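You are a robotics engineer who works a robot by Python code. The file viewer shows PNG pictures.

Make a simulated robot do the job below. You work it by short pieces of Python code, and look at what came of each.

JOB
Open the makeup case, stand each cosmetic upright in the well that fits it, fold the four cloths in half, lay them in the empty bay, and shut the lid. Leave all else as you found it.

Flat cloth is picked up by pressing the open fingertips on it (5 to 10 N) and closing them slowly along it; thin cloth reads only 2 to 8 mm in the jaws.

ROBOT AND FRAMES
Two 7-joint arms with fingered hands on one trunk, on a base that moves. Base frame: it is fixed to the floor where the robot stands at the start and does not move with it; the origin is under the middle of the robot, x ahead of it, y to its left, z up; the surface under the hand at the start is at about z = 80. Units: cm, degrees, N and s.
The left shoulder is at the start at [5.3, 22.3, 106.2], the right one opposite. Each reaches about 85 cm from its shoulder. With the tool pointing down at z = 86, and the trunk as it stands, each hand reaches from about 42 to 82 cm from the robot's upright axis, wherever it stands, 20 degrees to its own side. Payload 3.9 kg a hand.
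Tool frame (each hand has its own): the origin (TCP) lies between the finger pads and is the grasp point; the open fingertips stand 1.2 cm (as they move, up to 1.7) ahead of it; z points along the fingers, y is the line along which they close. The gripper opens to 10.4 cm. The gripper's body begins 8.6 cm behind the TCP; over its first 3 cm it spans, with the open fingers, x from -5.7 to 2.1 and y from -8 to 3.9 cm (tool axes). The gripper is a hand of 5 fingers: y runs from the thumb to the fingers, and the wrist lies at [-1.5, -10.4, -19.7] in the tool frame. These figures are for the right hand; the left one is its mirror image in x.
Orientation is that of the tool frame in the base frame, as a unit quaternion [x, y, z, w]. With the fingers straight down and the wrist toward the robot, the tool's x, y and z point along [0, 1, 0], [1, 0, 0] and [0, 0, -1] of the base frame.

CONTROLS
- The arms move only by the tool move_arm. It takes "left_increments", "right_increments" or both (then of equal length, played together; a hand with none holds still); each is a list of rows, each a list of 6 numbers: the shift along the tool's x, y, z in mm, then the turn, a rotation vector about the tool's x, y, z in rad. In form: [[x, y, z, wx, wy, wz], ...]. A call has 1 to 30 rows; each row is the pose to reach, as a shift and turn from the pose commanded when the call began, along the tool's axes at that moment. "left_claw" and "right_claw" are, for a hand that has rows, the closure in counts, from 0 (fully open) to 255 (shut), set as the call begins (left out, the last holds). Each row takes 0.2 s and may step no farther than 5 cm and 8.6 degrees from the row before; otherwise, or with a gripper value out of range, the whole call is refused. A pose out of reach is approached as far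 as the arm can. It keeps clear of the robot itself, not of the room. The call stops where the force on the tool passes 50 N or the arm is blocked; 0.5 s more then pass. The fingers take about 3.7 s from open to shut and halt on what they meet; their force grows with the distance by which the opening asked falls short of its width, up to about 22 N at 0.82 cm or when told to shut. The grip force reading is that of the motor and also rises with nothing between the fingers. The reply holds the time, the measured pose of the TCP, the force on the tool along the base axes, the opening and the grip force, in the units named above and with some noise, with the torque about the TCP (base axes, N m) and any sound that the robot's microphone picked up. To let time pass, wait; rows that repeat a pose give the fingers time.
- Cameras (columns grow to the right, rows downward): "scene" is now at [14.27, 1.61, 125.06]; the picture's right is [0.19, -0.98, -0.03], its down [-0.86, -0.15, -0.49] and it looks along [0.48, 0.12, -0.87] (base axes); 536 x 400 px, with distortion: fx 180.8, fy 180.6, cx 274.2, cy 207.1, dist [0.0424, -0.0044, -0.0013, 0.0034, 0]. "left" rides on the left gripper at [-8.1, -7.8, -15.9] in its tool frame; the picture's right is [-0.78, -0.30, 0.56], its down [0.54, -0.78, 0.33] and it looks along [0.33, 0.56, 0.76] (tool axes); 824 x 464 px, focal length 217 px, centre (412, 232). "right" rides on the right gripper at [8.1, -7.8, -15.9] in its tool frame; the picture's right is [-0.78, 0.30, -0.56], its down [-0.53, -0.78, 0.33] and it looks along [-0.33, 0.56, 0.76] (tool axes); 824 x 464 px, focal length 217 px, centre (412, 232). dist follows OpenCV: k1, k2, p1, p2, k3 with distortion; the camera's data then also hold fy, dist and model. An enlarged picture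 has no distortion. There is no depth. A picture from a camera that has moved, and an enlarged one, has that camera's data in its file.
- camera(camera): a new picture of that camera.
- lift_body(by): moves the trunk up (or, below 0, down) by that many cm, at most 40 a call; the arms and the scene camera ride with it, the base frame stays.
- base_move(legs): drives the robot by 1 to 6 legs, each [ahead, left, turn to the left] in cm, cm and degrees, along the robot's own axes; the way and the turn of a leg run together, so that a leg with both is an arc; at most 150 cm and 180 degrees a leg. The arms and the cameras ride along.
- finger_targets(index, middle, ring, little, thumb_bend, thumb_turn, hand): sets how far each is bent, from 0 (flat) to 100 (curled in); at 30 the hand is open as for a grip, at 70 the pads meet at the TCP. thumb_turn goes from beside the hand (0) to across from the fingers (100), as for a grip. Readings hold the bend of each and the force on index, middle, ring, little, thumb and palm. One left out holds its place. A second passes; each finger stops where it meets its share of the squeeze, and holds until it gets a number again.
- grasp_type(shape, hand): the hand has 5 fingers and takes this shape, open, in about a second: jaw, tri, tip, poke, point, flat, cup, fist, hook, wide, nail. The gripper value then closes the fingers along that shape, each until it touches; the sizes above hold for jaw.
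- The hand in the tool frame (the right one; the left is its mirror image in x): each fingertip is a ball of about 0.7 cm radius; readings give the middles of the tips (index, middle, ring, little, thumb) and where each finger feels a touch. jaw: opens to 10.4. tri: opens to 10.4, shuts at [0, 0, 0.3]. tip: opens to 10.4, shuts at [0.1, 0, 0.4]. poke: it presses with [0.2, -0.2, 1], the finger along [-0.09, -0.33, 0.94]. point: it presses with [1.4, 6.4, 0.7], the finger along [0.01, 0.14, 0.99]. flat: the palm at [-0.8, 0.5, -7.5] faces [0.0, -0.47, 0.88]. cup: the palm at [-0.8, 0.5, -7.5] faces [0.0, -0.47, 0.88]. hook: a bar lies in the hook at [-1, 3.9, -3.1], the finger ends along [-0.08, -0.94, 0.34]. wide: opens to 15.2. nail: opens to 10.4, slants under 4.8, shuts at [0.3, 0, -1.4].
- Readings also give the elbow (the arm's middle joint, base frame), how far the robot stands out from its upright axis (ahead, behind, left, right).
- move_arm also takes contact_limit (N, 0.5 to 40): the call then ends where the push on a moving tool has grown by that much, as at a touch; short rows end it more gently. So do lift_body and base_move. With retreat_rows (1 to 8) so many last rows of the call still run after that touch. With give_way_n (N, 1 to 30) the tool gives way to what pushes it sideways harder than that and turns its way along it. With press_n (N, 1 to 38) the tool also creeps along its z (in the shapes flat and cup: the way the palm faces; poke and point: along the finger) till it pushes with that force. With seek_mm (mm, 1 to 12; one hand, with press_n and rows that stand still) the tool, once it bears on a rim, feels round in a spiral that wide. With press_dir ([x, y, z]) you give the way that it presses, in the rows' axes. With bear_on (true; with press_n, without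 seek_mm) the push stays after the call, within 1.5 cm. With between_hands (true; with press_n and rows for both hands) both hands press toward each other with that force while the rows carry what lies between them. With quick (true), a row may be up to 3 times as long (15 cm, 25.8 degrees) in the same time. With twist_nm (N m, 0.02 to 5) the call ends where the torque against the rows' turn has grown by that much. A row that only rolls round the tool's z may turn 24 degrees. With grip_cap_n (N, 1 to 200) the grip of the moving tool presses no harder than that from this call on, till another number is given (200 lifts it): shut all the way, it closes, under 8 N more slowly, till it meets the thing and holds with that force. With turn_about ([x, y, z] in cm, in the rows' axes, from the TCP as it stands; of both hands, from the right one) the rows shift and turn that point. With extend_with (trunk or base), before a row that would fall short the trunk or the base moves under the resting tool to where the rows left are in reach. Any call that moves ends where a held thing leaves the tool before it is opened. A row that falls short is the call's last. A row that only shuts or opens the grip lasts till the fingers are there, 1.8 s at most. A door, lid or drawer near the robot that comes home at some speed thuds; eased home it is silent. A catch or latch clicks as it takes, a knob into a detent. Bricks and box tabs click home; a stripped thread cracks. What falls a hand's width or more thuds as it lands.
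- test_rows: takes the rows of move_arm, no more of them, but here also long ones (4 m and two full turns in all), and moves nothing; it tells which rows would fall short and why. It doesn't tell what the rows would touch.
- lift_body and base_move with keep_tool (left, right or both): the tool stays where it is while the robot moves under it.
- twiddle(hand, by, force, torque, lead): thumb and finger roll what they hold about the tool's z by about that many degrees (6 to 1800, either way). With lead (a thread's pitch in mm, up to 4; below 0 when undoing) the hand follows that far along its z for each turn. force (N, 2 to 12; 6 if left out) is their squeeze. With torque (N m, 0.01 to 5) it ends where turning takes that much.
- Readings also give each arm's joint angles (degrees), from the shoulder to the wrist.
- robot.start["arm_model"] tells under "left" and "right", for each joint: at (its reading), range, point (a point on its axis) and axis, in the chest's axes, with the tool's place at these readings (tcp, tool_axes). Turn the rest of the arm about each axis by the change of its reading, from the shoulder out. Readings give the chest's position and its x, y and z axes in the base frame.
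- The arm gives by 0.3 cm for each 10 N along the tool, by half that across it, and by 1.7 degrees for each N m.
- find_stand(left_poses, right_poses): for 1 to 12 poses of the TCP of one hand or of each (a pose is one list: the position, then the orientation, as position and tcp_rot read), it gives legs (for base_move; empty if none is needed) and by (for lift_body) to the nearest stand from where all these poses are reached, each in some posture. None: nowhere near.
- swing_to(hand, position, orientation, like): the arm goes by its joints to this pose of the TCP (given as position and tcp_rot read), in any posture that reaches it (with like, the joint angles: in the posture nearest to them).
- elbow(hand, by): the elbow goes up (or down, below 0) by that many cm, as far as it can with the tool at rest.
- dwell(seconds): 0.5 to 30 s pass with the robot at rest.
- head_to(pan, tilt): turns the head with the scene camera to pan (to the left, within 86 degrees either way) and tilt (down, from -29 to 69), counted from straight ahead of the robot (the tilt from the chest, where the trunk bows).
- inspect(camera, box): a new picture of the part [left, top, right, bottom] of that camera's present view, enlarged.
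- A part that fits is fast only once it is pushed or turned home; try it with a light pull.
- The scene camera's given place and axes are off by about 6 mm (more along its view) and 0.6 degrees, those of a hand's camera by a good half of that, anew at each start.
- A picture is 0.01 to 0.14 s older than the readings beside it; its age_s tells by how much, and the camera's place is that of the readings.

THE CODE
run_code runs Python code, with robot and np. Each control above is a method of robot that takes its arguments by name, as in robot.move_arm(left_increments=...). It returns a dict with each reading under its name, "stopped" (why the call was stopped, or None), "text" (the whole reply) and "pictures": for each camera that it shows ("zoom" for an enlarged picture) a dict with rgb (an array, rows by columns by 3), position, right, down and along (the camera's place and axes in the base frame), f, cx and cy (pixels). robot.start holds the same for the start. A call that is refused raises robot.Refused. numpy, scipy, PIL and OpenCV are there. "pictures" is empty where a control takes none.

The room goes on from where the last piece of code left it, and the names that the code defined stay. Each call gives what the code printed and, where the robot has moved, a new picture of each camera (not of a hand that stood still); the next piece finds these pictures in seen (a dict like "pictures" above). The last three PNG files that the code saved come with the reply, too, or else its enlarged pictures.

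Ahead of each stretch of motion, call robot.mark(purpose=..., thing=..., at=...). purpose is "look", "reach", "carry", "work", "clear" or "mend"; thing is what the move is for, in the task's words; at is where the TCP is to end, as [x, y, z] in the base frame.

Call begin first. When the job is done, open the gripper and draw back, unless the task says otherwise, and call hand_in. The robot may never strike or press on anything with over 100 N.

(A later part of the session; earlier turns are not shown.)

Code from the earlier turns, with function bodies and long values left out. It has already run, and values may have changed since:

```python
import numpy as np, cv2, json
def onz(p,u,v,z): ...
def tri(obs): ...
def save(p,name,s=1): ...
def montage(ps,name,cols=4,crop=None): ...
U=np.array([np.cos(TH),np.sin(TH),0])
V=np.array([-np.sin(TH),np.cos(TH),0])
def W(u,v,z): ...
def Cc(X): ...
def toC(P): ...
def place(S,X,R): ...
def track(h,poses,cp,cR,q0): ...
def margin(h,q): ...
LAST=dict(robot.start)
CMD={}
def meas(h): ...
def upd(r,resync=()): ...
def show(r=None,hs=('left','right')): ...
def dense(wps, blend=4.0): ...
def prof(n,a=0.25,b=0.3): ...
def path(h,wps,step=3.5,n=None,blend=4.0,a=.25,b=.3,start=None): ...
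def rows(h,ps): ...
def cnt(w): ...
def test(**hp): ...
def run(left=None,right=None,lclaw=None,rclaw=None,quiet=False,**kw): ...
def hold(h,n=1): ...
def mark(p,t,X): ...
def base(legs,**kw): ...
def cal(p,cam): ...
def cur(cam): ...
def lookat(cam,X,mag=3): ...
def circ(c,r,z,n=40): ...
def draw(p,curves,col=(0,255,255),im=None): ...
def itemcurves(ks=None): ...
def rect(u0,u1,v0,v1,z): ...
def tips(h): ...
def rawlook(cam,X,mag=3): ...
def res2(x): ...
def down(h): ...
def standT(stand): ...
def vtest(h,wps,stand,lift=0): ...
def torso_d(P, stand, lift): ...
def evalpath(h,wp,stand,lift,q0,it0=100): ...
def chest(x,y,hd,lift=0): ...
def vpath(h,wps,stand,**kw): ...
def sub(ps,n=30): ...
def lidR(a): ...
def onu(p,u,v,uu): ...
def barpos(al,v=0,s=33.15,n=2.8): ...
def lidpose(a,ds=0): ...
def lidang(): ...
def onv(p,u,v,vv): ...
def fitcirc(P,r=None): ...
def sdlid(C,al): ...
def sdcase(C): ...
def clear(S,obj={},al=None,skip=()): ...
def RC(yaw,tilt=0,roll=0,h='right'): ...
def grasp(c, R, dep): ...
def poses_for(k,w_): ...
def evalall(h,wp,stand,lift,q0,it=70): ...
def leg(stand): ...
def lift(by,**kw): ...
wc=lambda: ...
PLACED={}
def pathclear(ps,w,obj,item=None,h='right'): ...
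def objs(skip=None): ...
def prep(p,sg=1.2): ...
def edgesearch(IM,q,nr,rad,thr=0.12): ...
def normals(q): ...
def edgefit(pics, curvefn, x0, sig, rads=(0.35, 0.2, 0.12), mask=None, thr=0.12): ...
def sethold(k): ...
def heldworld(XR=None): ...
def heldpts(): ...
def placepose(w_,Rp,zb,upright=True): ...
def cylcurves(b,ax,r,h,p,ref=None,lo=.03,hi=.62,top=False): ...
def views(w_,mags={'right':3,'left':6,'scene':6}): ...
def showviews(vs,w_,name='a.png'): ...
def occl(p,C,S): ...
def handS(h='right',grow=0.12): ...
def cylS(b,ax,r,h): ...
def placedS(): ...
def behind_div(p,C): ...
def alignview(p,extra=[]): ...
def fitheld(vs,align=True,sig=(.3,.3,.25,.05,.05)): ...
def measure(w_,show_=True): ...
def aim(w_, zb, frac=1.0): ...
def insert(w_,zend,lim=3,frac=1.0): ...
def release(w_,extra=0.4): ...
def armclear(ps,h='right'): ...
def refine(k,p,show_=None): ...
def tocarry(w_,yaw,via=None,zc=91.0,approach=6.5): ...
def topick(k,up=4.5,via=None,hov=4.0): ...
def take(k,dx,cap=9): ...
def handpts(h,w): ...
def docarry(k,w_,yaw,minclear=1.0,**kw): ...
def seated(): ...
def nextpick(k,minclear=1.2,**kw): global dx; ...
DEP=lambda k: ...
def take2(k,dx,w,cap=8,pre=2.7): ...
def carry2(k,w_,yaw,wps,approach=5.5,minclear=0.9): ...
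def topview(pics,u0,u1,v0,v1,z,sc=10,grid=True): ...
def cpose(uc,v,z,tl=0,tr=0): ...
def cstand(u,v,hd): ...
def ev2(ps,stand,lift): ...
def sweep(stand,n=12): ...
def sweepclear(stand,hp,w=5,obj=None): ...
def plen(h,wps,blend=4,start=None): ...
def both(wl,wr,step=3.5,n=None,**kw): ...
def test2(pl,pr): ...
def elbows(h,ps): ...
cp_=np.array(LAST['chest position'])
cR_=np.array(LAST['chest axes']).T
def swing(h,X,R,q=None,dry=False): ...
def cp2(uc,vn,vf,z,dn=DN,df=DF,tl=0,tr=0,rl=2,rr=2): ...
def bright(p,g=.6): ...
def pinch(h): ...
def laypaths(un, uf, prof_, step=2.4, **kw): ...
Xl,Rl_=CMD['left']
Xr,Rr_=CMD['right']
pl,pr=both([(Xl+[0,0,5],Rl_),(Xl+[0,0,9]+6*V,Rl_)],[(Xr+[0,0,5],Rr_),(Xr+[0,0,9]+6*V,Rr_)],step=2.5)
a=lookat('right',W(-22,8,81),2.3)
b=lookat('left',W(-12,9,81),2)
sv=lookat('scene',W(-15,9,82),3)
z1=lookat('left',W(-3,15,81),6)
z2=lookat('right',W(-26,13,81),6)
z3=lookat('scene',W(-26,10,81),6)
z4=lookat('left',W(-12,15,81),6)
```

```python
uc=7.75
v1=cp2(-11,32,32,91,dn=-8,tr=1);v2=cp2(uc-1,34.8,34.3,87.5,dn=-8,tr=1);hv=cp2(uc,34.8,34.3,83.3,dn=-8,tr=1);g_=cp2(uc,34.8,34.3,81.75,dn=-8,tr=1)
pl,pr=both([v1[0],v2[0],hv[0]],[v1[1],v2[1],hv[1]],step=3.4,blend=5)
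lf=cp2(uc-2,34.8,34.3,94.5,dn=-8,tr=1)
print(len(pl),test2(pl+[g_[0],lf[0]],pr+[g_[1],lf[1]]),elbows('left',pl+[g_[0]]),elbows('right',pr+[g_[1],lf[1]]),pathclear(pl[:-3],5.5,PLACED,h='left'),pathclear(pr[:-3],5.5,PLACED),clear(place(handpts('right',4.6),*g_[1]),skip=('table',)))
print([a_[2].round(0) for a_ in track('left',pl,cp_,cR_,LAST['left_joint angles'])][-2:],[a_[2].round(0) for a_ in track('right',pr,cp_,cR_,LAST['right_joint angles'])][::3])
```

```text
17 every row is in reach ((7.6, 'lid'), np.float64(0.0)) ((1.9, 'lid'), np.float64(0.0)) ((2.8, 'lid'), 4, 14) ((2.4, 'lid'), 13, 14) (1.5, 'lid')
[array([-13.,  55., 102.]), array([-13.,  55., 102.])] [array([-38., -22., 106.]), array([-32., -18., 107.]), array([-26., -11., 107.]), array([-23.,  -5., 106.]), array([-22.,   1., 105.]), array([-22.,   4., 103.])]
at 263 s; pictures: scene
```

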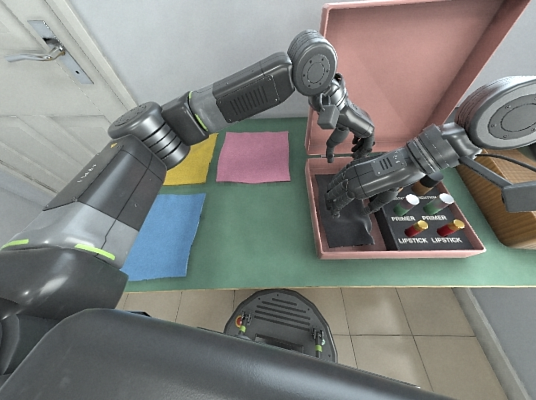

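```python
K=dict(dn=-8.4,df=6.8,tr=-3,rr=1.5)
v1=cp2(-12,33,33,91,**K);v2=cp2(uc-1.5,34.8,34.3,87.5,**K);hv=cp2(uc,34.8,34.3,83.3,**K);g_=cp2(uc,34.8,34.3,81.75,**K)
pl,pr=both([v1[0],v2[0],hv[0]],[v1[1],v2[1],hv[1]],step=3.4,blend=5)
print(test2(pl+[g_[0]],pr+[g_[1]]),elbows('right',pr+[g_[1]]),clear(place(handpts('right',4.6),*g_[1]),skip=('table',)))
mark('reach','pink cloth',g_[1][0])
r=run(left=pl,right=pr)
print(toC(tips('left')),toC(tips('right')))
sv=lookat('scene',W(5,30,90),3);save(sv,'b.png',1.5)
```

```text
every row is in reach ((3.1, 'lid'), np.float64(0.0)) (2.4, 'lid')
t 267.7 stopped: None | base [3.66, 37.07, -17.5] chest [4.51, 36.6, 107.74]
  left uvz [14.63 34.39 83.15] err [ 0.09  0.08 -0.15] 0.3deg F [0.0, 0.2, 0.5] M [0.01, -0.01, 0.01] w 4.67 g 0.0 ff [0.0, 0.1, 0.1, 0.0, 0.1, 0.0]
     q [85.0, 26.1, -63.4, 40.5, 102.8, -78.6, -69.1] elbow [-13.  56. 101.]
  right uvz [-0.69 34.69 83.08] err [-0.05 -0.1  -0.22] 0.3deg F [-0.2, 0.3, 1.1] M [-0.13, -0.03, -0.02] w 4.56 g 0.2 ff [0.0, 0.1, 0.1, 0.0, 0.0, 0.0]
     q [89.3, -1.9, -83.8, 60.4, 104.1, -61.1, -47.8] elbow [-22.   2. 102.]
   * left joints allow a turn about the tool's z of : [10.0, -120.0]
   * right joints allow a turn about the tool's z of : [140.0, -30.0]
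[[14.07 31.4  82.84]
 [15.68 31.46 82.89]
 [17.43 31.25 83.29]
 [18.8  31.25 84.51]
 [14.64 37.48 82.78]] [[-1.33 37.67 82.72]
 [ 0.47 37.66 82.76]
 [ 2.08 37.78 83.27]
 [ 3.52 37.95 84.56]
 [-0.7  31.55 82.69]]
at 268 s; pictures: scene, right, left, b.png
```

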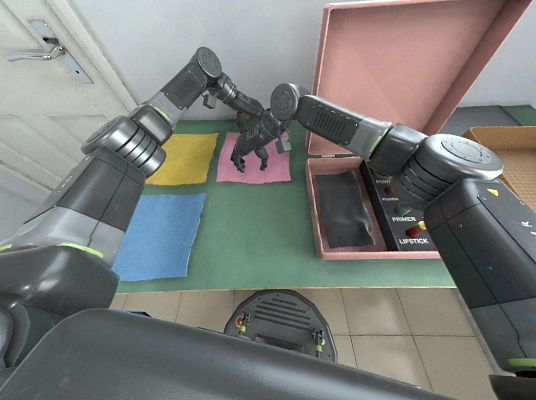

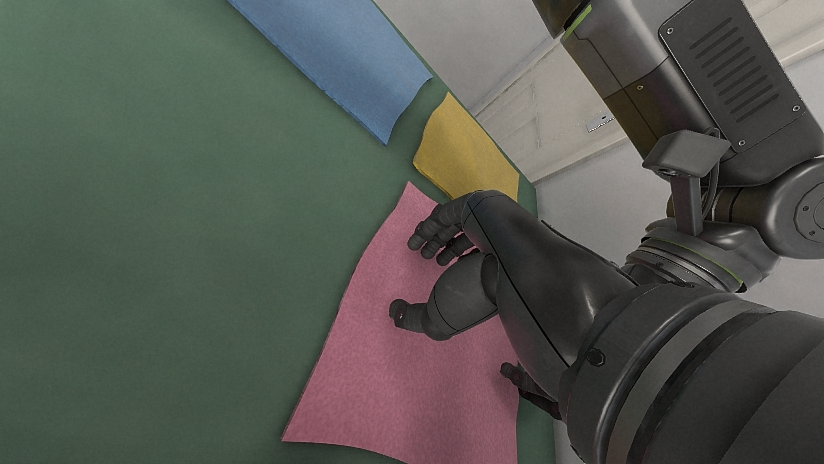

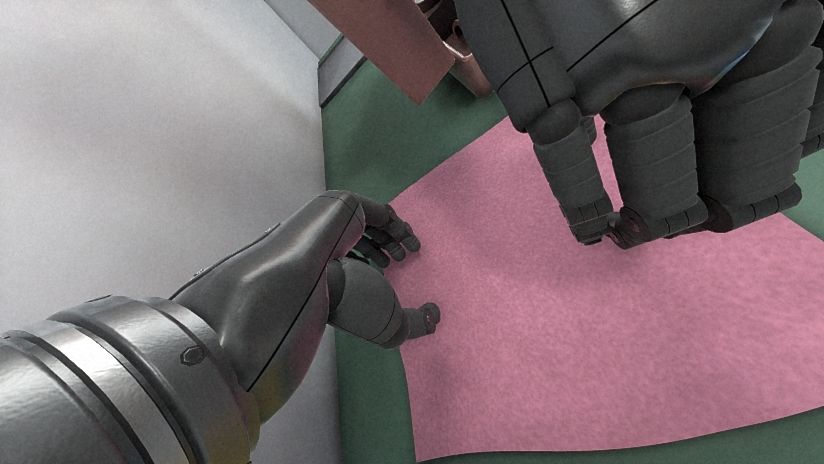

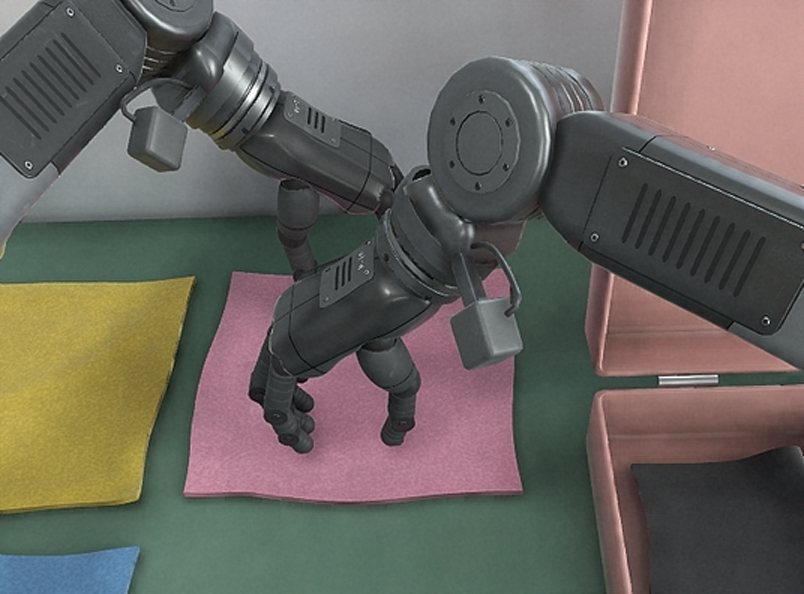

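```python
def pinchcloth(name,ztouch=81.9,press=7):
    o={}
    for h in ('left','right'):
        X,R=CMD[h];o[h]=[(X+[0,0,ztouch-meas(h)[0][2]],R)]
    pl,pr=both(o['left'],o['right'],n=3,a=0,b=.3)
    run(left=pl+[pl[-1]]*0,right=pr,quiet=True)
    run(left=hold('left',4),right=hold('right',4),press_n=press,quiet=True)
    print('pressed',LAST['left_contact_force'],LAST['right_contact_force'],toC(tips('left'))[[0,1,4]],toC(tips('right'))[[0,1,4]])
    mark('work',name,CMD['right'][0]+[0,0,13])
    r=run(left=hold('left',10),right=hold('right',10),press_n=press,lclaw=255,rclaw=255,grip_cap_n=7)
    print(toC(tips('left'))[[0,1,4]],toC(tips('right'))[[0,1,4]])
    a=lookat('left',meas('left')[0],2.2);b=lookat('right',meas('right')[0],2.2)
    montage([bright(a,.75),bright(b,.75)],'a.png',2)
pinchcloth('pink cloth')
sv=lookat('scene',W(8,34,81),4);save(sv,'b.png',1.5)
```

```text
pressed [-0.4, 1.3, 6.7] [0.6, -0.7, 6.2] [[14.01 31.33 81.13]
 [15.62 31.39 81.19]
 [14.57 37.42 81.09]] [[-1.3  37.75 81.03]
 [ 0.5  37.74 81.07]
 [-0.67 31.63 81.  ]]
t 274.6 stopped: None | base [3.66, 37.07, -17.5] chest [4.34, 36.65, 107.75]
  left uvz [14.6  34.42 81.43] err [0. 0. 0.] 0.0deg F [-1.5, 3.3, 7.0] M [0.15, 0.0, 0.02] w 0.0 g 7.5 ff [0.0, 0.0, 0.1, 0.0, 0.1, 0.0]
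     q [83.6, 25.2, -63.0, 38.7, 102.2, -77.7, -70.9] elbow [-13.  55. 101.]
  right uvz [-0.59 34.82 81.46] err [0. 0. 0.] 0.0deg F [1.5, -1.0, 7.4] M [-0.12, -0.01, 0.04] w 0.23 g 7.3 ff [0.0, 0.0, 0.1, 0.0, 0.0, 0.0]
     q [87.4, -2.6, -83.9, 58.8, 103.2, -60.3, -49.4] elbow [-22.   2. 102.]
   * left_mean force : [-1.27, 2.78, 6.74]
   * right_mean force : [1.46, -0.86, 7.06]
   * left joints allow a turn about the tool's z of : [10.0, -110.0]
   * right joints allow a turn about the tool's z of : [140.0, -30.0]
[[14.   34.51 81.12]
 [15.68 34.63 81.19]
 [14.46 36.17 81.13]] [[-1.16 34.71 81.1 ]
 [ 0.48 34.92 81.12]
 [-0.56 32.9  81.19]]
at 275 s; pictures: scene, right, left, a.png, b.png
```

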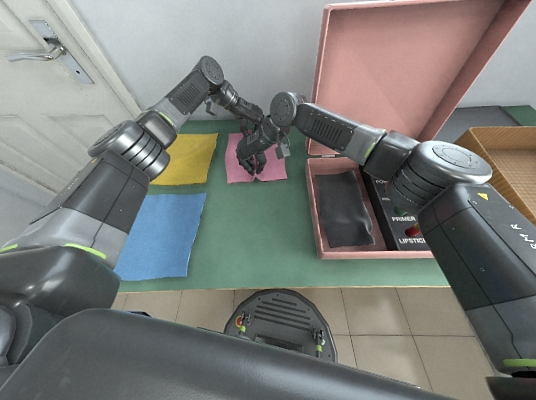

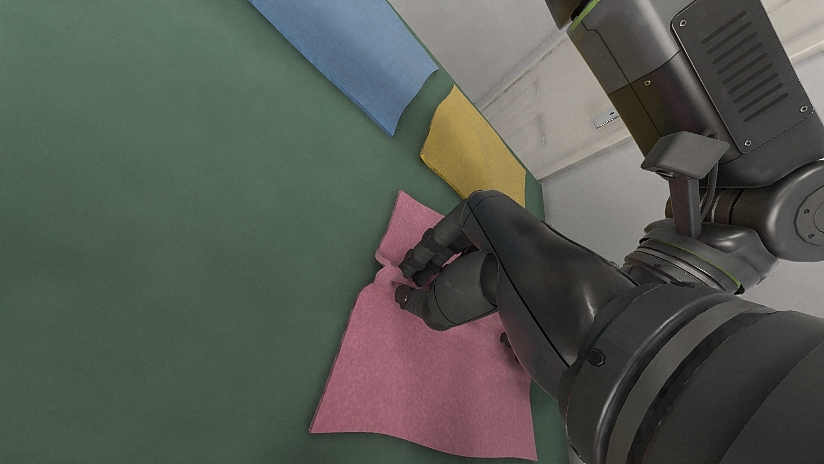

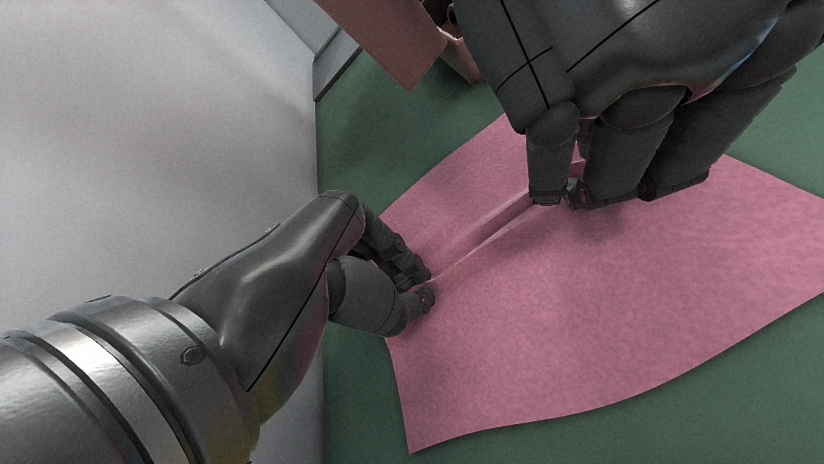

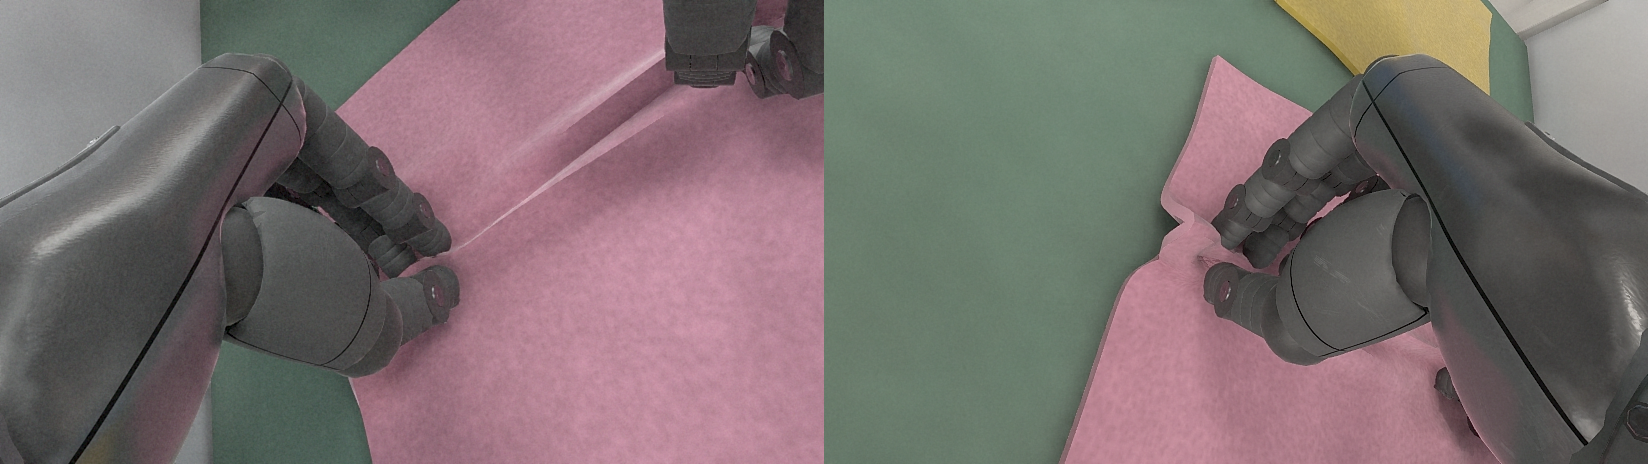

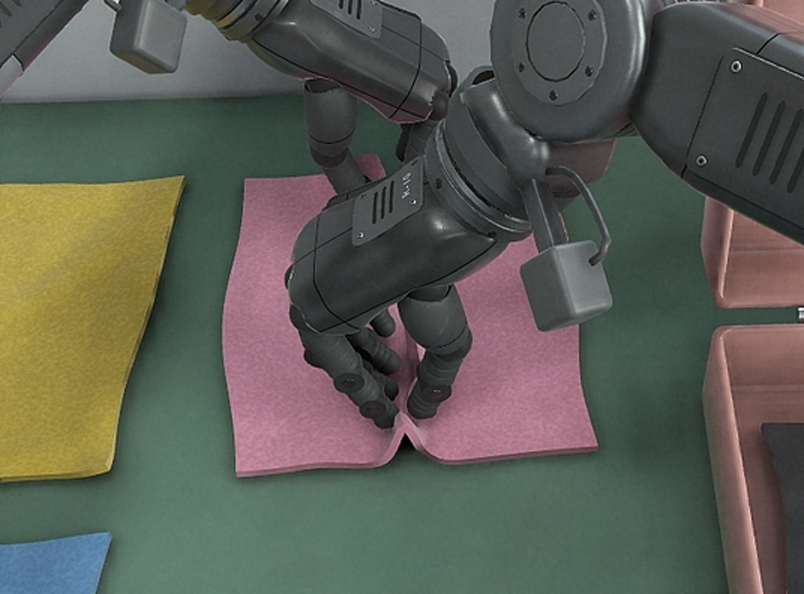

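```python
def liftpaths(du,dv=0,dz=13,step=2.8):
    o={}
    for h,sg in (('left',-1),('right',1)):
        X,R=CMD[h];o[h]=[(X+[0,0,8]+sg*.3*V,R),(X+[0,0,dz]+np.sign(du)*min(abs(du),4)*U+sg*.5*V,R)]
        if abs(du)>4: o[h].append((X+[0,0,dz]+du*U+(dv+sg*.5)*V,R))
    return both(o['left'],o['right'],step=step,a=.35,b=.3,blend=4)
pl,pr=liftpaths(-21.6,-2)
print(len(pl),test2(pl,pr),elbows('right',pr),pathclear(pr[4:],0,PLACED),pathclear(pl[4:],0,PLACED,h='left'))
r=run(left=pl,right=pr,grip_cap_n=16,lclaw=255,rclaw=255)
sv=lookat('scene',W(-18,32,88),2.6);save(sv,'b.png',1.5)
```

```text
16 every row is in reach ((3.3, 'lid'), np.float64(0.0)) ((3.9, 'lid'), 0, 12) ((7.5, 'table'), 0, 12)
t 278.8 stopped: None | base [3.66, 37.07, -17.5] chest [4.38, 36.63, 107.71]
  left uvz [-6.99 31.91 94.09] err [ 0.02 -0.01 -0.34] 0.3deg F [-0.5, 0.4, 0.1] M [-0.04, -0.01, 0.02] w 0.0 g 15.7 ff [0.0, 0.0, 0.0, 0.0, 0.0, 0.0]
     q [83.9, 50.6, -59.8, 109.4, 101.4, -74.1, -20.9] elbow [-18.  69. 103.]
  right uvz [-22.21  33.16  94.26] err [-0.04 -0.16 -0.2 ] 0.3deg F [0.4, 0.0, 0.7] M [-0.08, -0.01, -0.01] w 0.0 g 16.0 ff [0.0, 0.1, 0.1, 0.1, 0.1, 0.0]
     q [105.7, 16.3, -84.4, 116.7, 97.9, -55.1, -1.5] elbow [-25.  -8. 112.]
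   * left joints allow a turn about the tool's z of : [160.0, -110.0]
   * right joints allow a turn about the tool's z of : [160.0, -160.0]
at 279 s; pictures: scene, right, left, b.png
```

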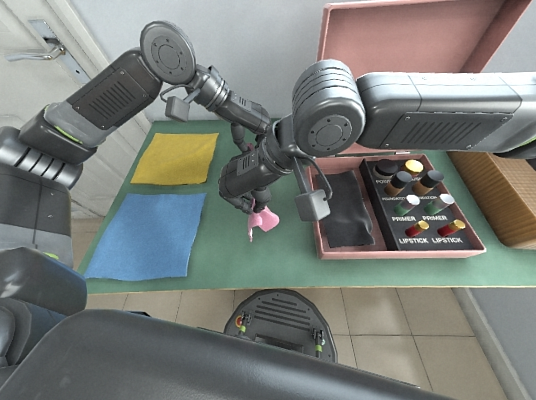

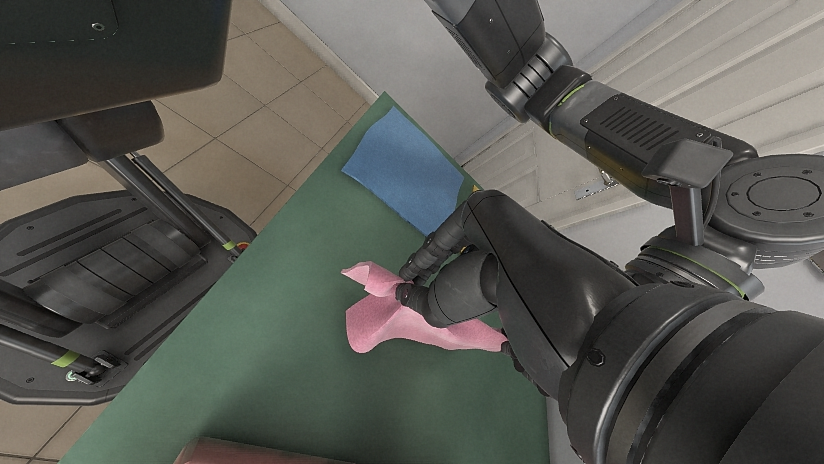

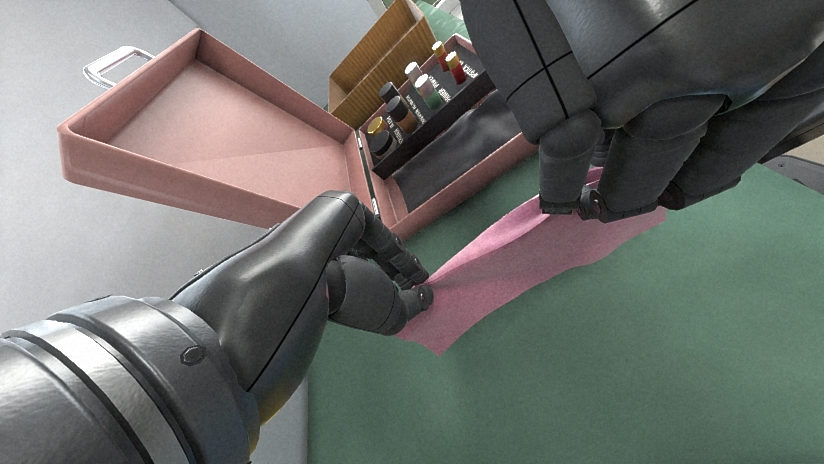

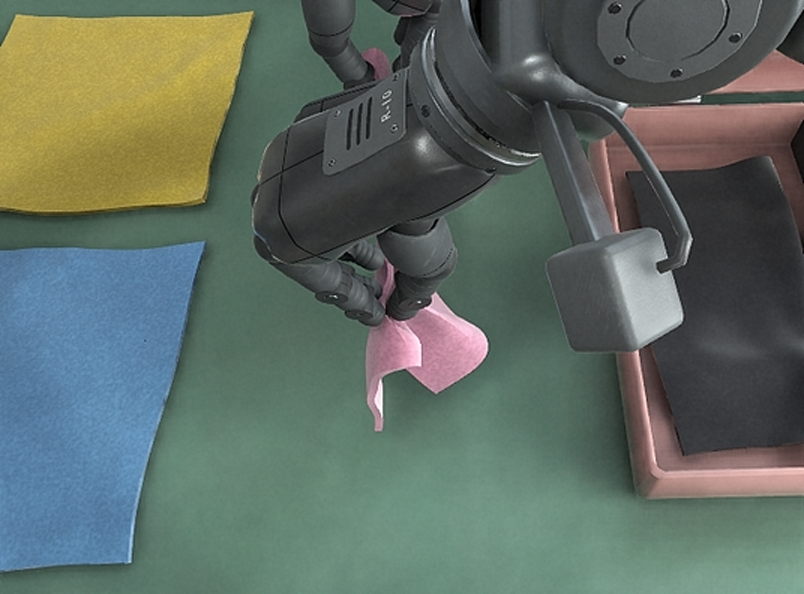

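```python
a=lookat('right',W(-22,31,88),4);b=lookat('left',W(-14,33,88),1.9);c=lookat('scene',W(-24,31,88),6)
save(a,'a.png',1.3);save(b,'b.png',1.3);save(c,'c.png',1.5)
```

```text
at 280 s; pictures: a.png, b.png, c.png
```

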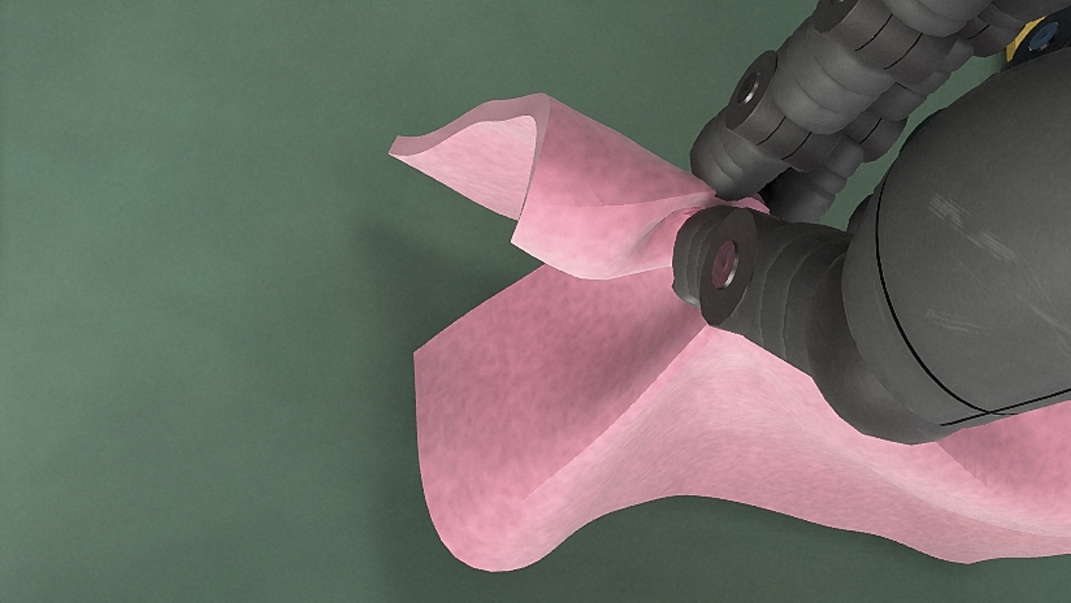

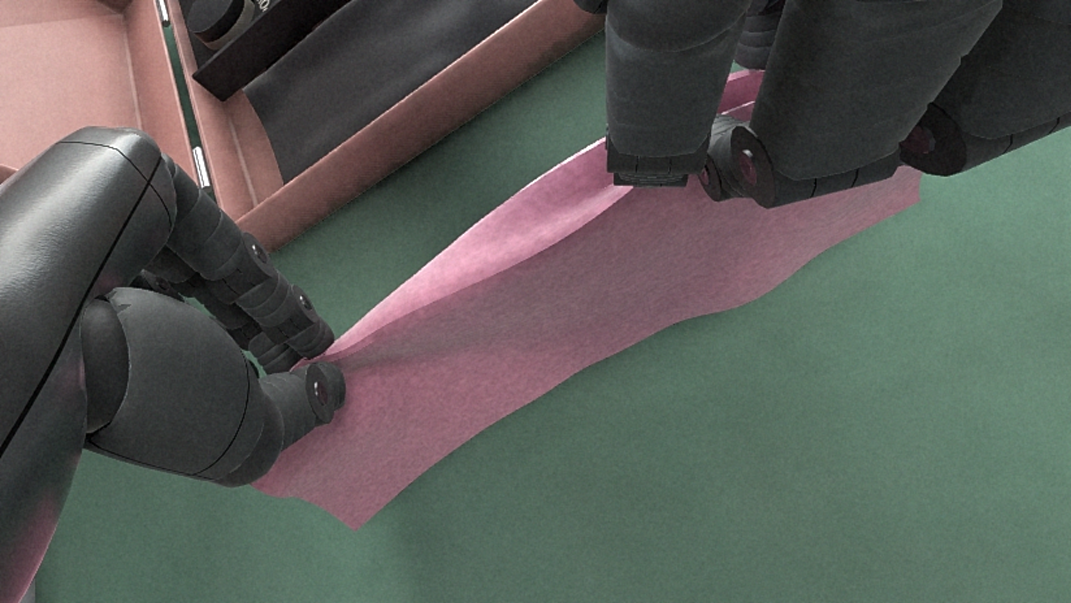

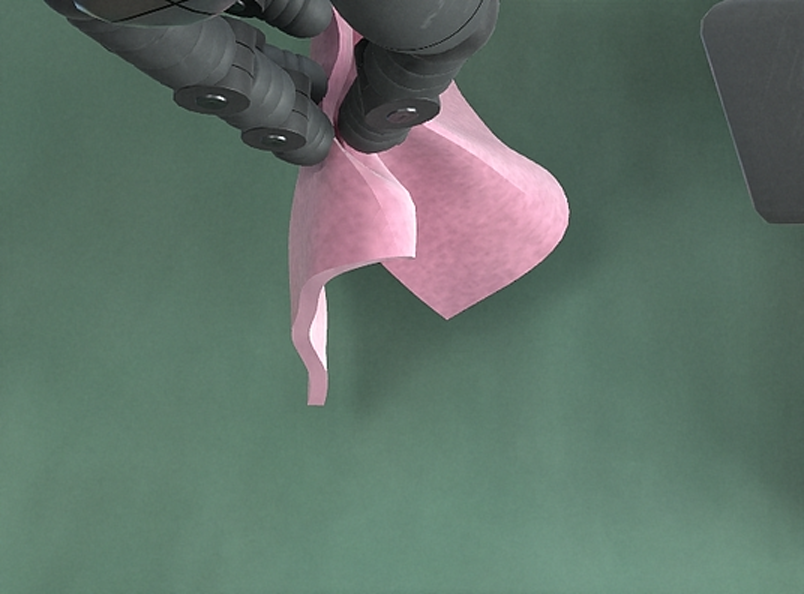

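```python
for nm,a_,b_ in (('R corner',(414,353),(447,319)),('flute tip',(490,572),(568,212)),('L corner',(392,148),(317,405)),('fold end',(512,241),(415,257))):
    X,e=tri([(a,a_[0]/1.3,a_[1]/1.3),(c,b_[0]/1.5,b_[1]/1.5)]);print(nm,Cc(X),e)
print([Cc(onz(a,u_/1.3,v_/1.3,83.7)) for u_,v_ in [(414,353),(430,520),(490,572),(600,515),(690,495),(820,522),(968,563)]])
print([Cc(onz(b,u_/1.3,v_/1.3,83.6)) for u_,v_ in [(358,530),(500,420),(675,322),(755,298),(920,203)]])
```

```text
R corner [-22.16  30.44  81.95] [0.07, 0.07]
flute tip [-19.35  26.8   83.68] [0.28, 0.28]
L corner [-25.17  33.99  83.2 ] [0.06, 0.06]
fold end [-24.82  30.54  92.08] [0.05, 0.05]
[array([-22.67,  30.13,  83.7 ]), array([-20.8 ,  27.32,  83.7 ]), array([-19.06,  26.86,  83.7 ]), array([-16.95,  28.72,  83.7 ]), array([-14.75,  29.93,  83.7 ]), array([-10.66,  30.69,  83.7 ]), array([-5.15, 31.45, 83.7 ])]
[array([-1.25, 36.79, 83.6 ]), array([-9.59, 34.99, 83.6 ]), array([-17.51,  34.37,  83.6 ]), array([-20.16,  34.78,  83.6 ]), array([-25.85,  34.22,  83.6 ])]
at 280 s; pictures: none, as the robot has not moved
```

```python
pl,pr=laypaths(-22.9,-7.55,[(22,93.2,3.0),(15.5,91,2.4),(11,88.3,1.5),(7.5,86,1),(5.1,84.1,1)],step=2.2)
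print(len(pl),test2(pl,pr),elbows('left',pl),elbows('right',pr),pathclear(pl,0,PLACED,h='left'),pathclear(pr,0,PLACED))
mark('carry','pink cloth',pr[-1][0])
r=run(left=pl,right=pr)
sv=lookat('scene',W(-15,9,82),3.5);save(sv,'b.png',1.5)
save(bright(lookat('right',W(-24,9,82),3),.75),'a.png');save(bright(lookat('left',W(-12,12,82),1.5),.75),'c.png')
```

```text
18 every row is in reach ((5.9, 'lid'), np.float64(0.0)) ((11.1, 'grnA'), np.float64(0.0)) ((0.9, 'case'), 17, 18) ((2.4, 'table'), 17, 18)
t 284.4 stopped: None | base [3.66, 37.07, -17.5] chest [4.29, 36.39, 107.69]
  left uvz [-7.64  4.16 83.83] err [-0.1  -0.08 -0.27] 0.0deg F [-0.7, 0.5, 0.7] M [0.0, 0.02, 0.01] w 0.0 g 16.3 ff [0.0, 0.1, 0.0, 0.0, 0.0, 0.1]
     q [83.1, 7.1, -75.8, 78.8, 79.1, -60.0, -10.1] elbow [-13.  45.  99.]
  right uvz [-22.87   5.93  83.86] err [ 0.   -0.26 -0.24] 0.3deg F [1.0, 1.5, 3.9] M [-0.07, 0.02, 0.06] w 0.0 g 15.9 ff [0.1, 0.1, 0.0, 0.0, 0.1, 0.0]
     q [87.1, 64.4, -84.7, 123.4, 110.7, -60.1, -52.0] elbow [-45. -25. 104.]
   * left joints allow a turn about the tool's z of : [60.0, -110.0]
   * right joints allow a turn about the tool's z of : [50.0, -170.0]
at 284 s; pictures: scene, right, left, b.png, a.png, c.png
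```

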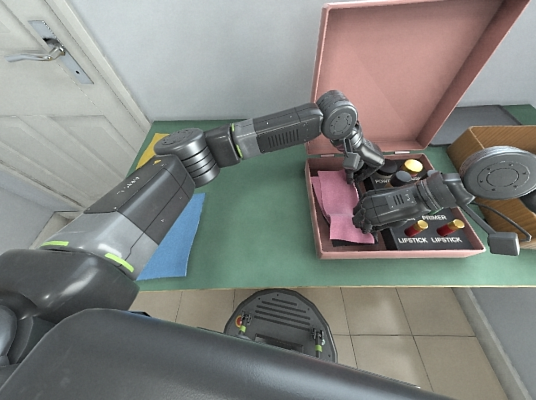

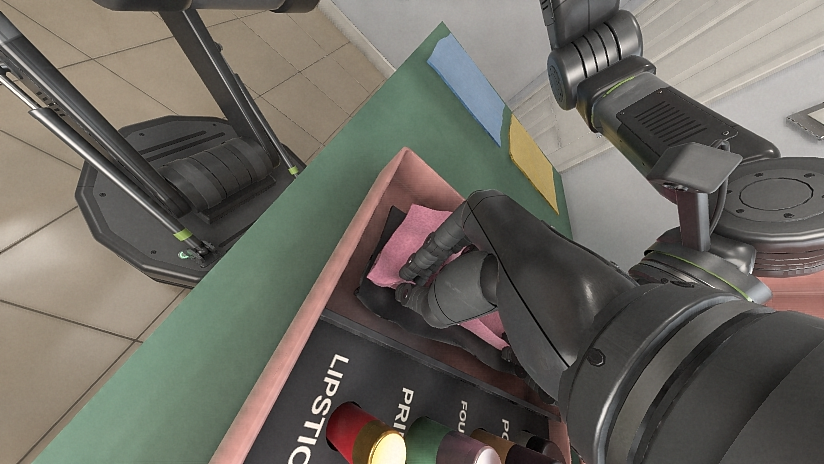

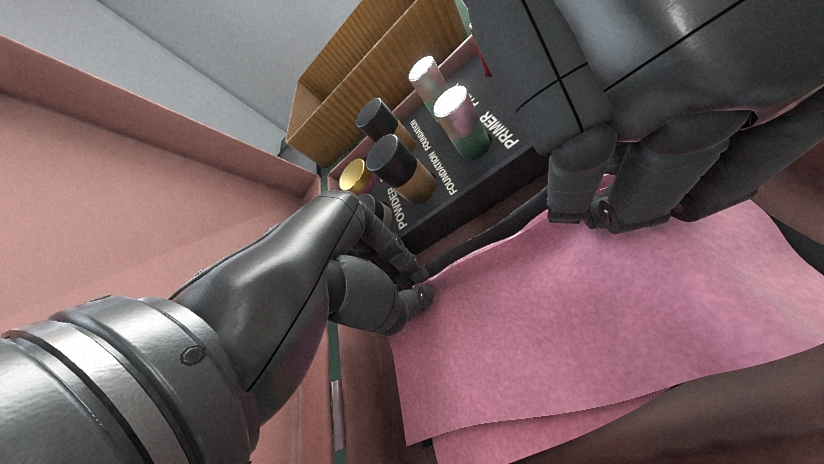

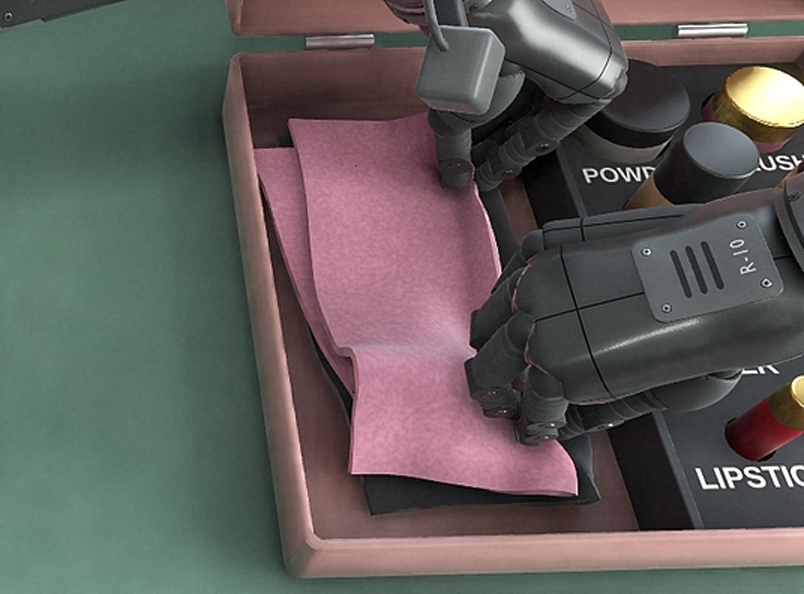

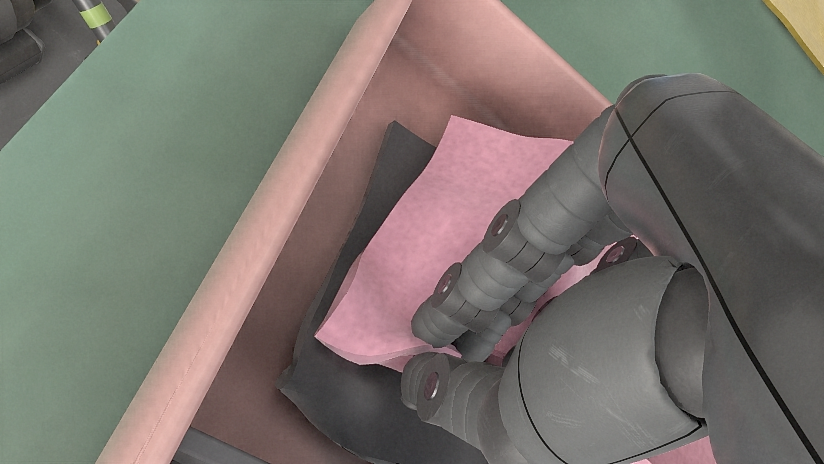

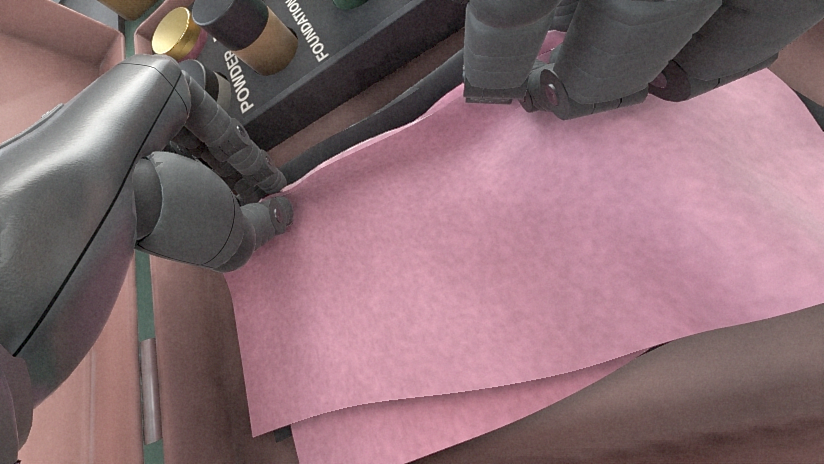

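```python
def stretch(im,lo,hi): return np.clip((im.astype(float)-lo)*255/(hi-lo),0,255).astype(np.uint8)
c1=stretch(z2['rgb'][120:464,250:620],10,120);c2=stretch(z3['rgb'][0:260,100:480],10,140)
montage([cv2.resize(c1,None,fx=2,fy=2,interpolation=cv2.INTER_CUBIC),cv2.resize(c2,None,fx=2.4,fy=2.4,interpolation=cv2.INTER_CUBIC)],'a.png',2)
y1=lookat('scene',W(-23,10,82),6);y2=lookat('right',W(-25,9,82),5);y3=lookat('left',W(-20,15,82),3.5)
save(cv2.resize(bright(y1,.6),None,fx=2,fy=2,interpolation=cv2.INTER_CUBIC),'b.png');montage([bright(y2,.55),bright(y3,.55)],'c.png',2)
```

```text
at 284 s; pictures: a.png, b.png, c.png
```

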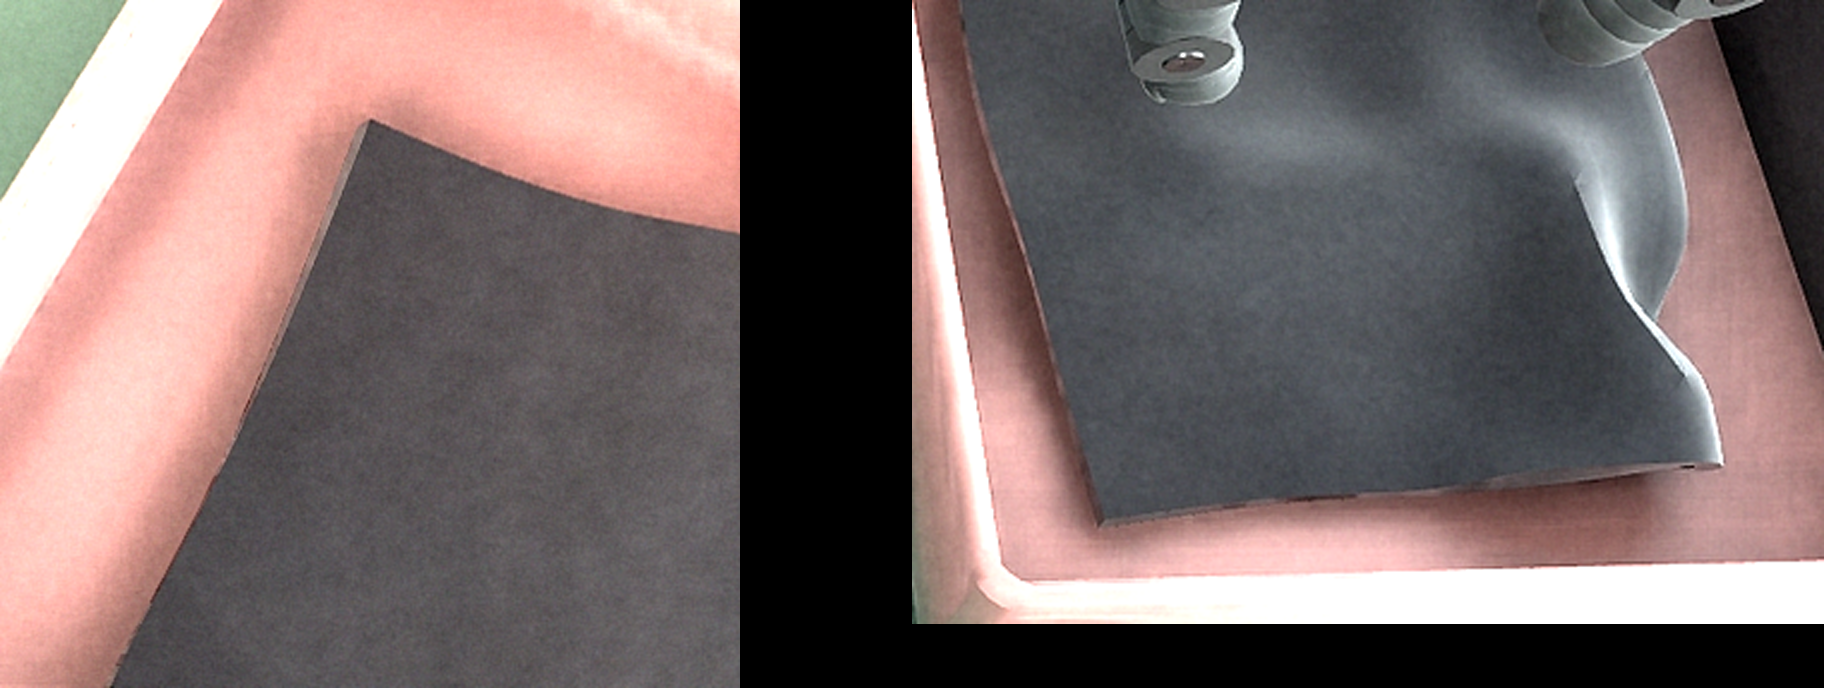

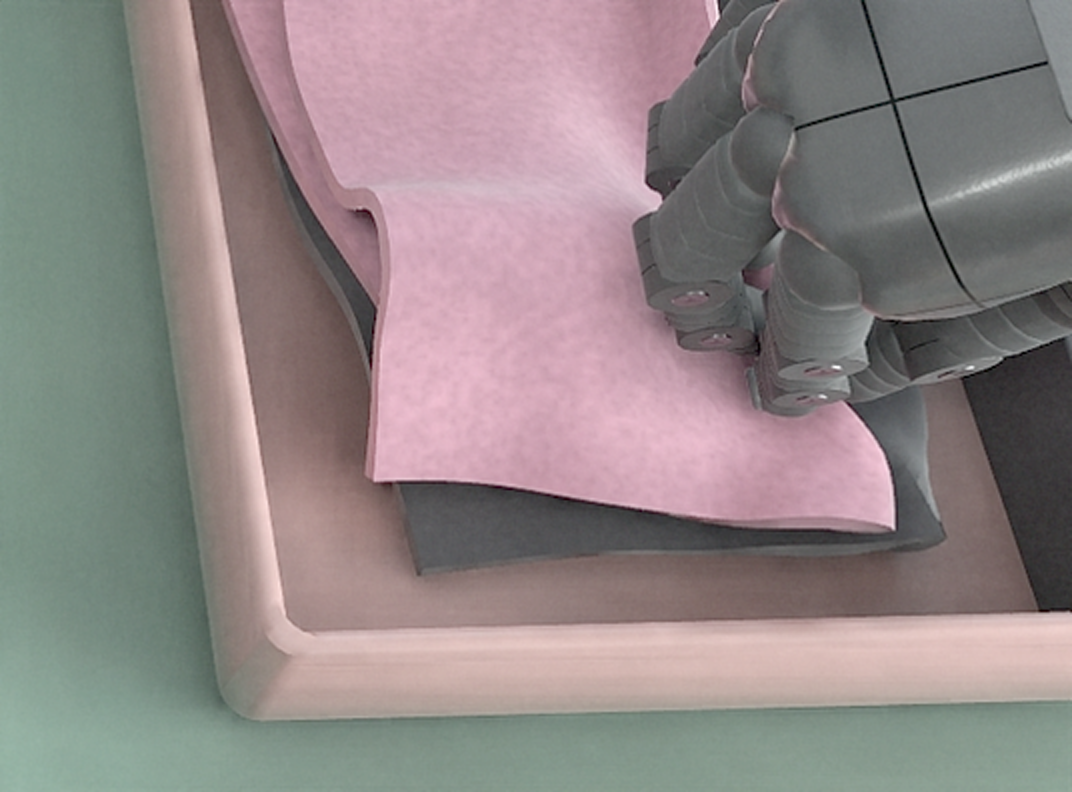

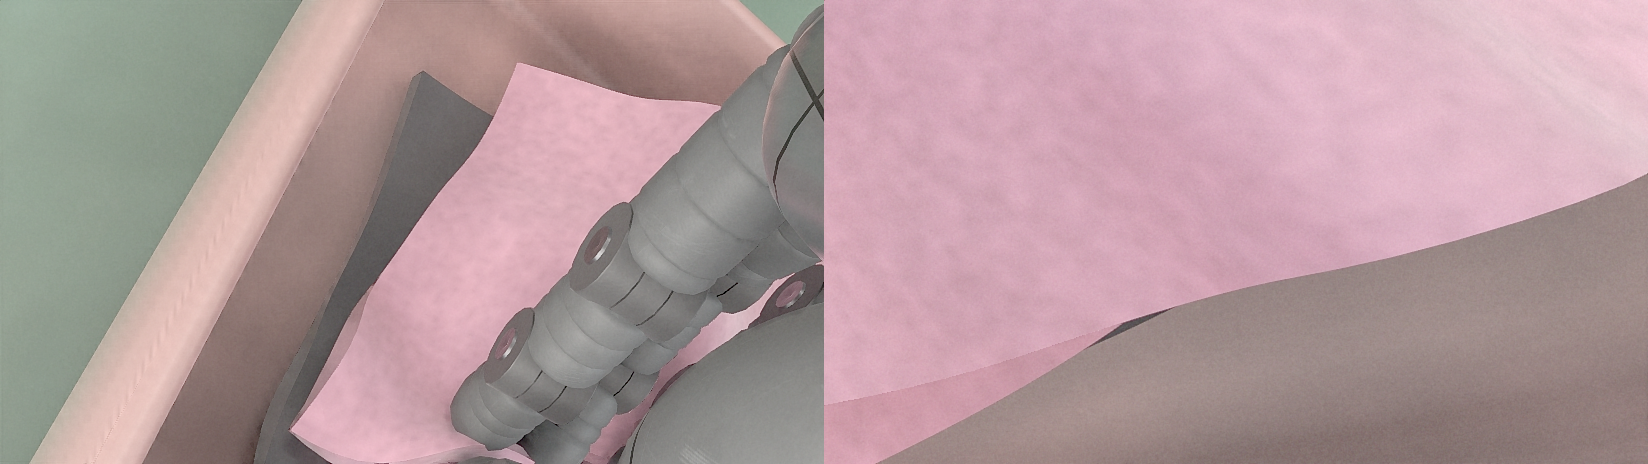

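```python
import inspect as _i
for c in ('scene','left','right'):
    r=robot.camera(camera=c)
    p=r['pictures'][c]
    save(p,'c_'+c+'.png',2 if c=='scene' else 1.5)
```

```text
at 284 s; pictures: c_scene.png, c_left.png, c_right.png
```

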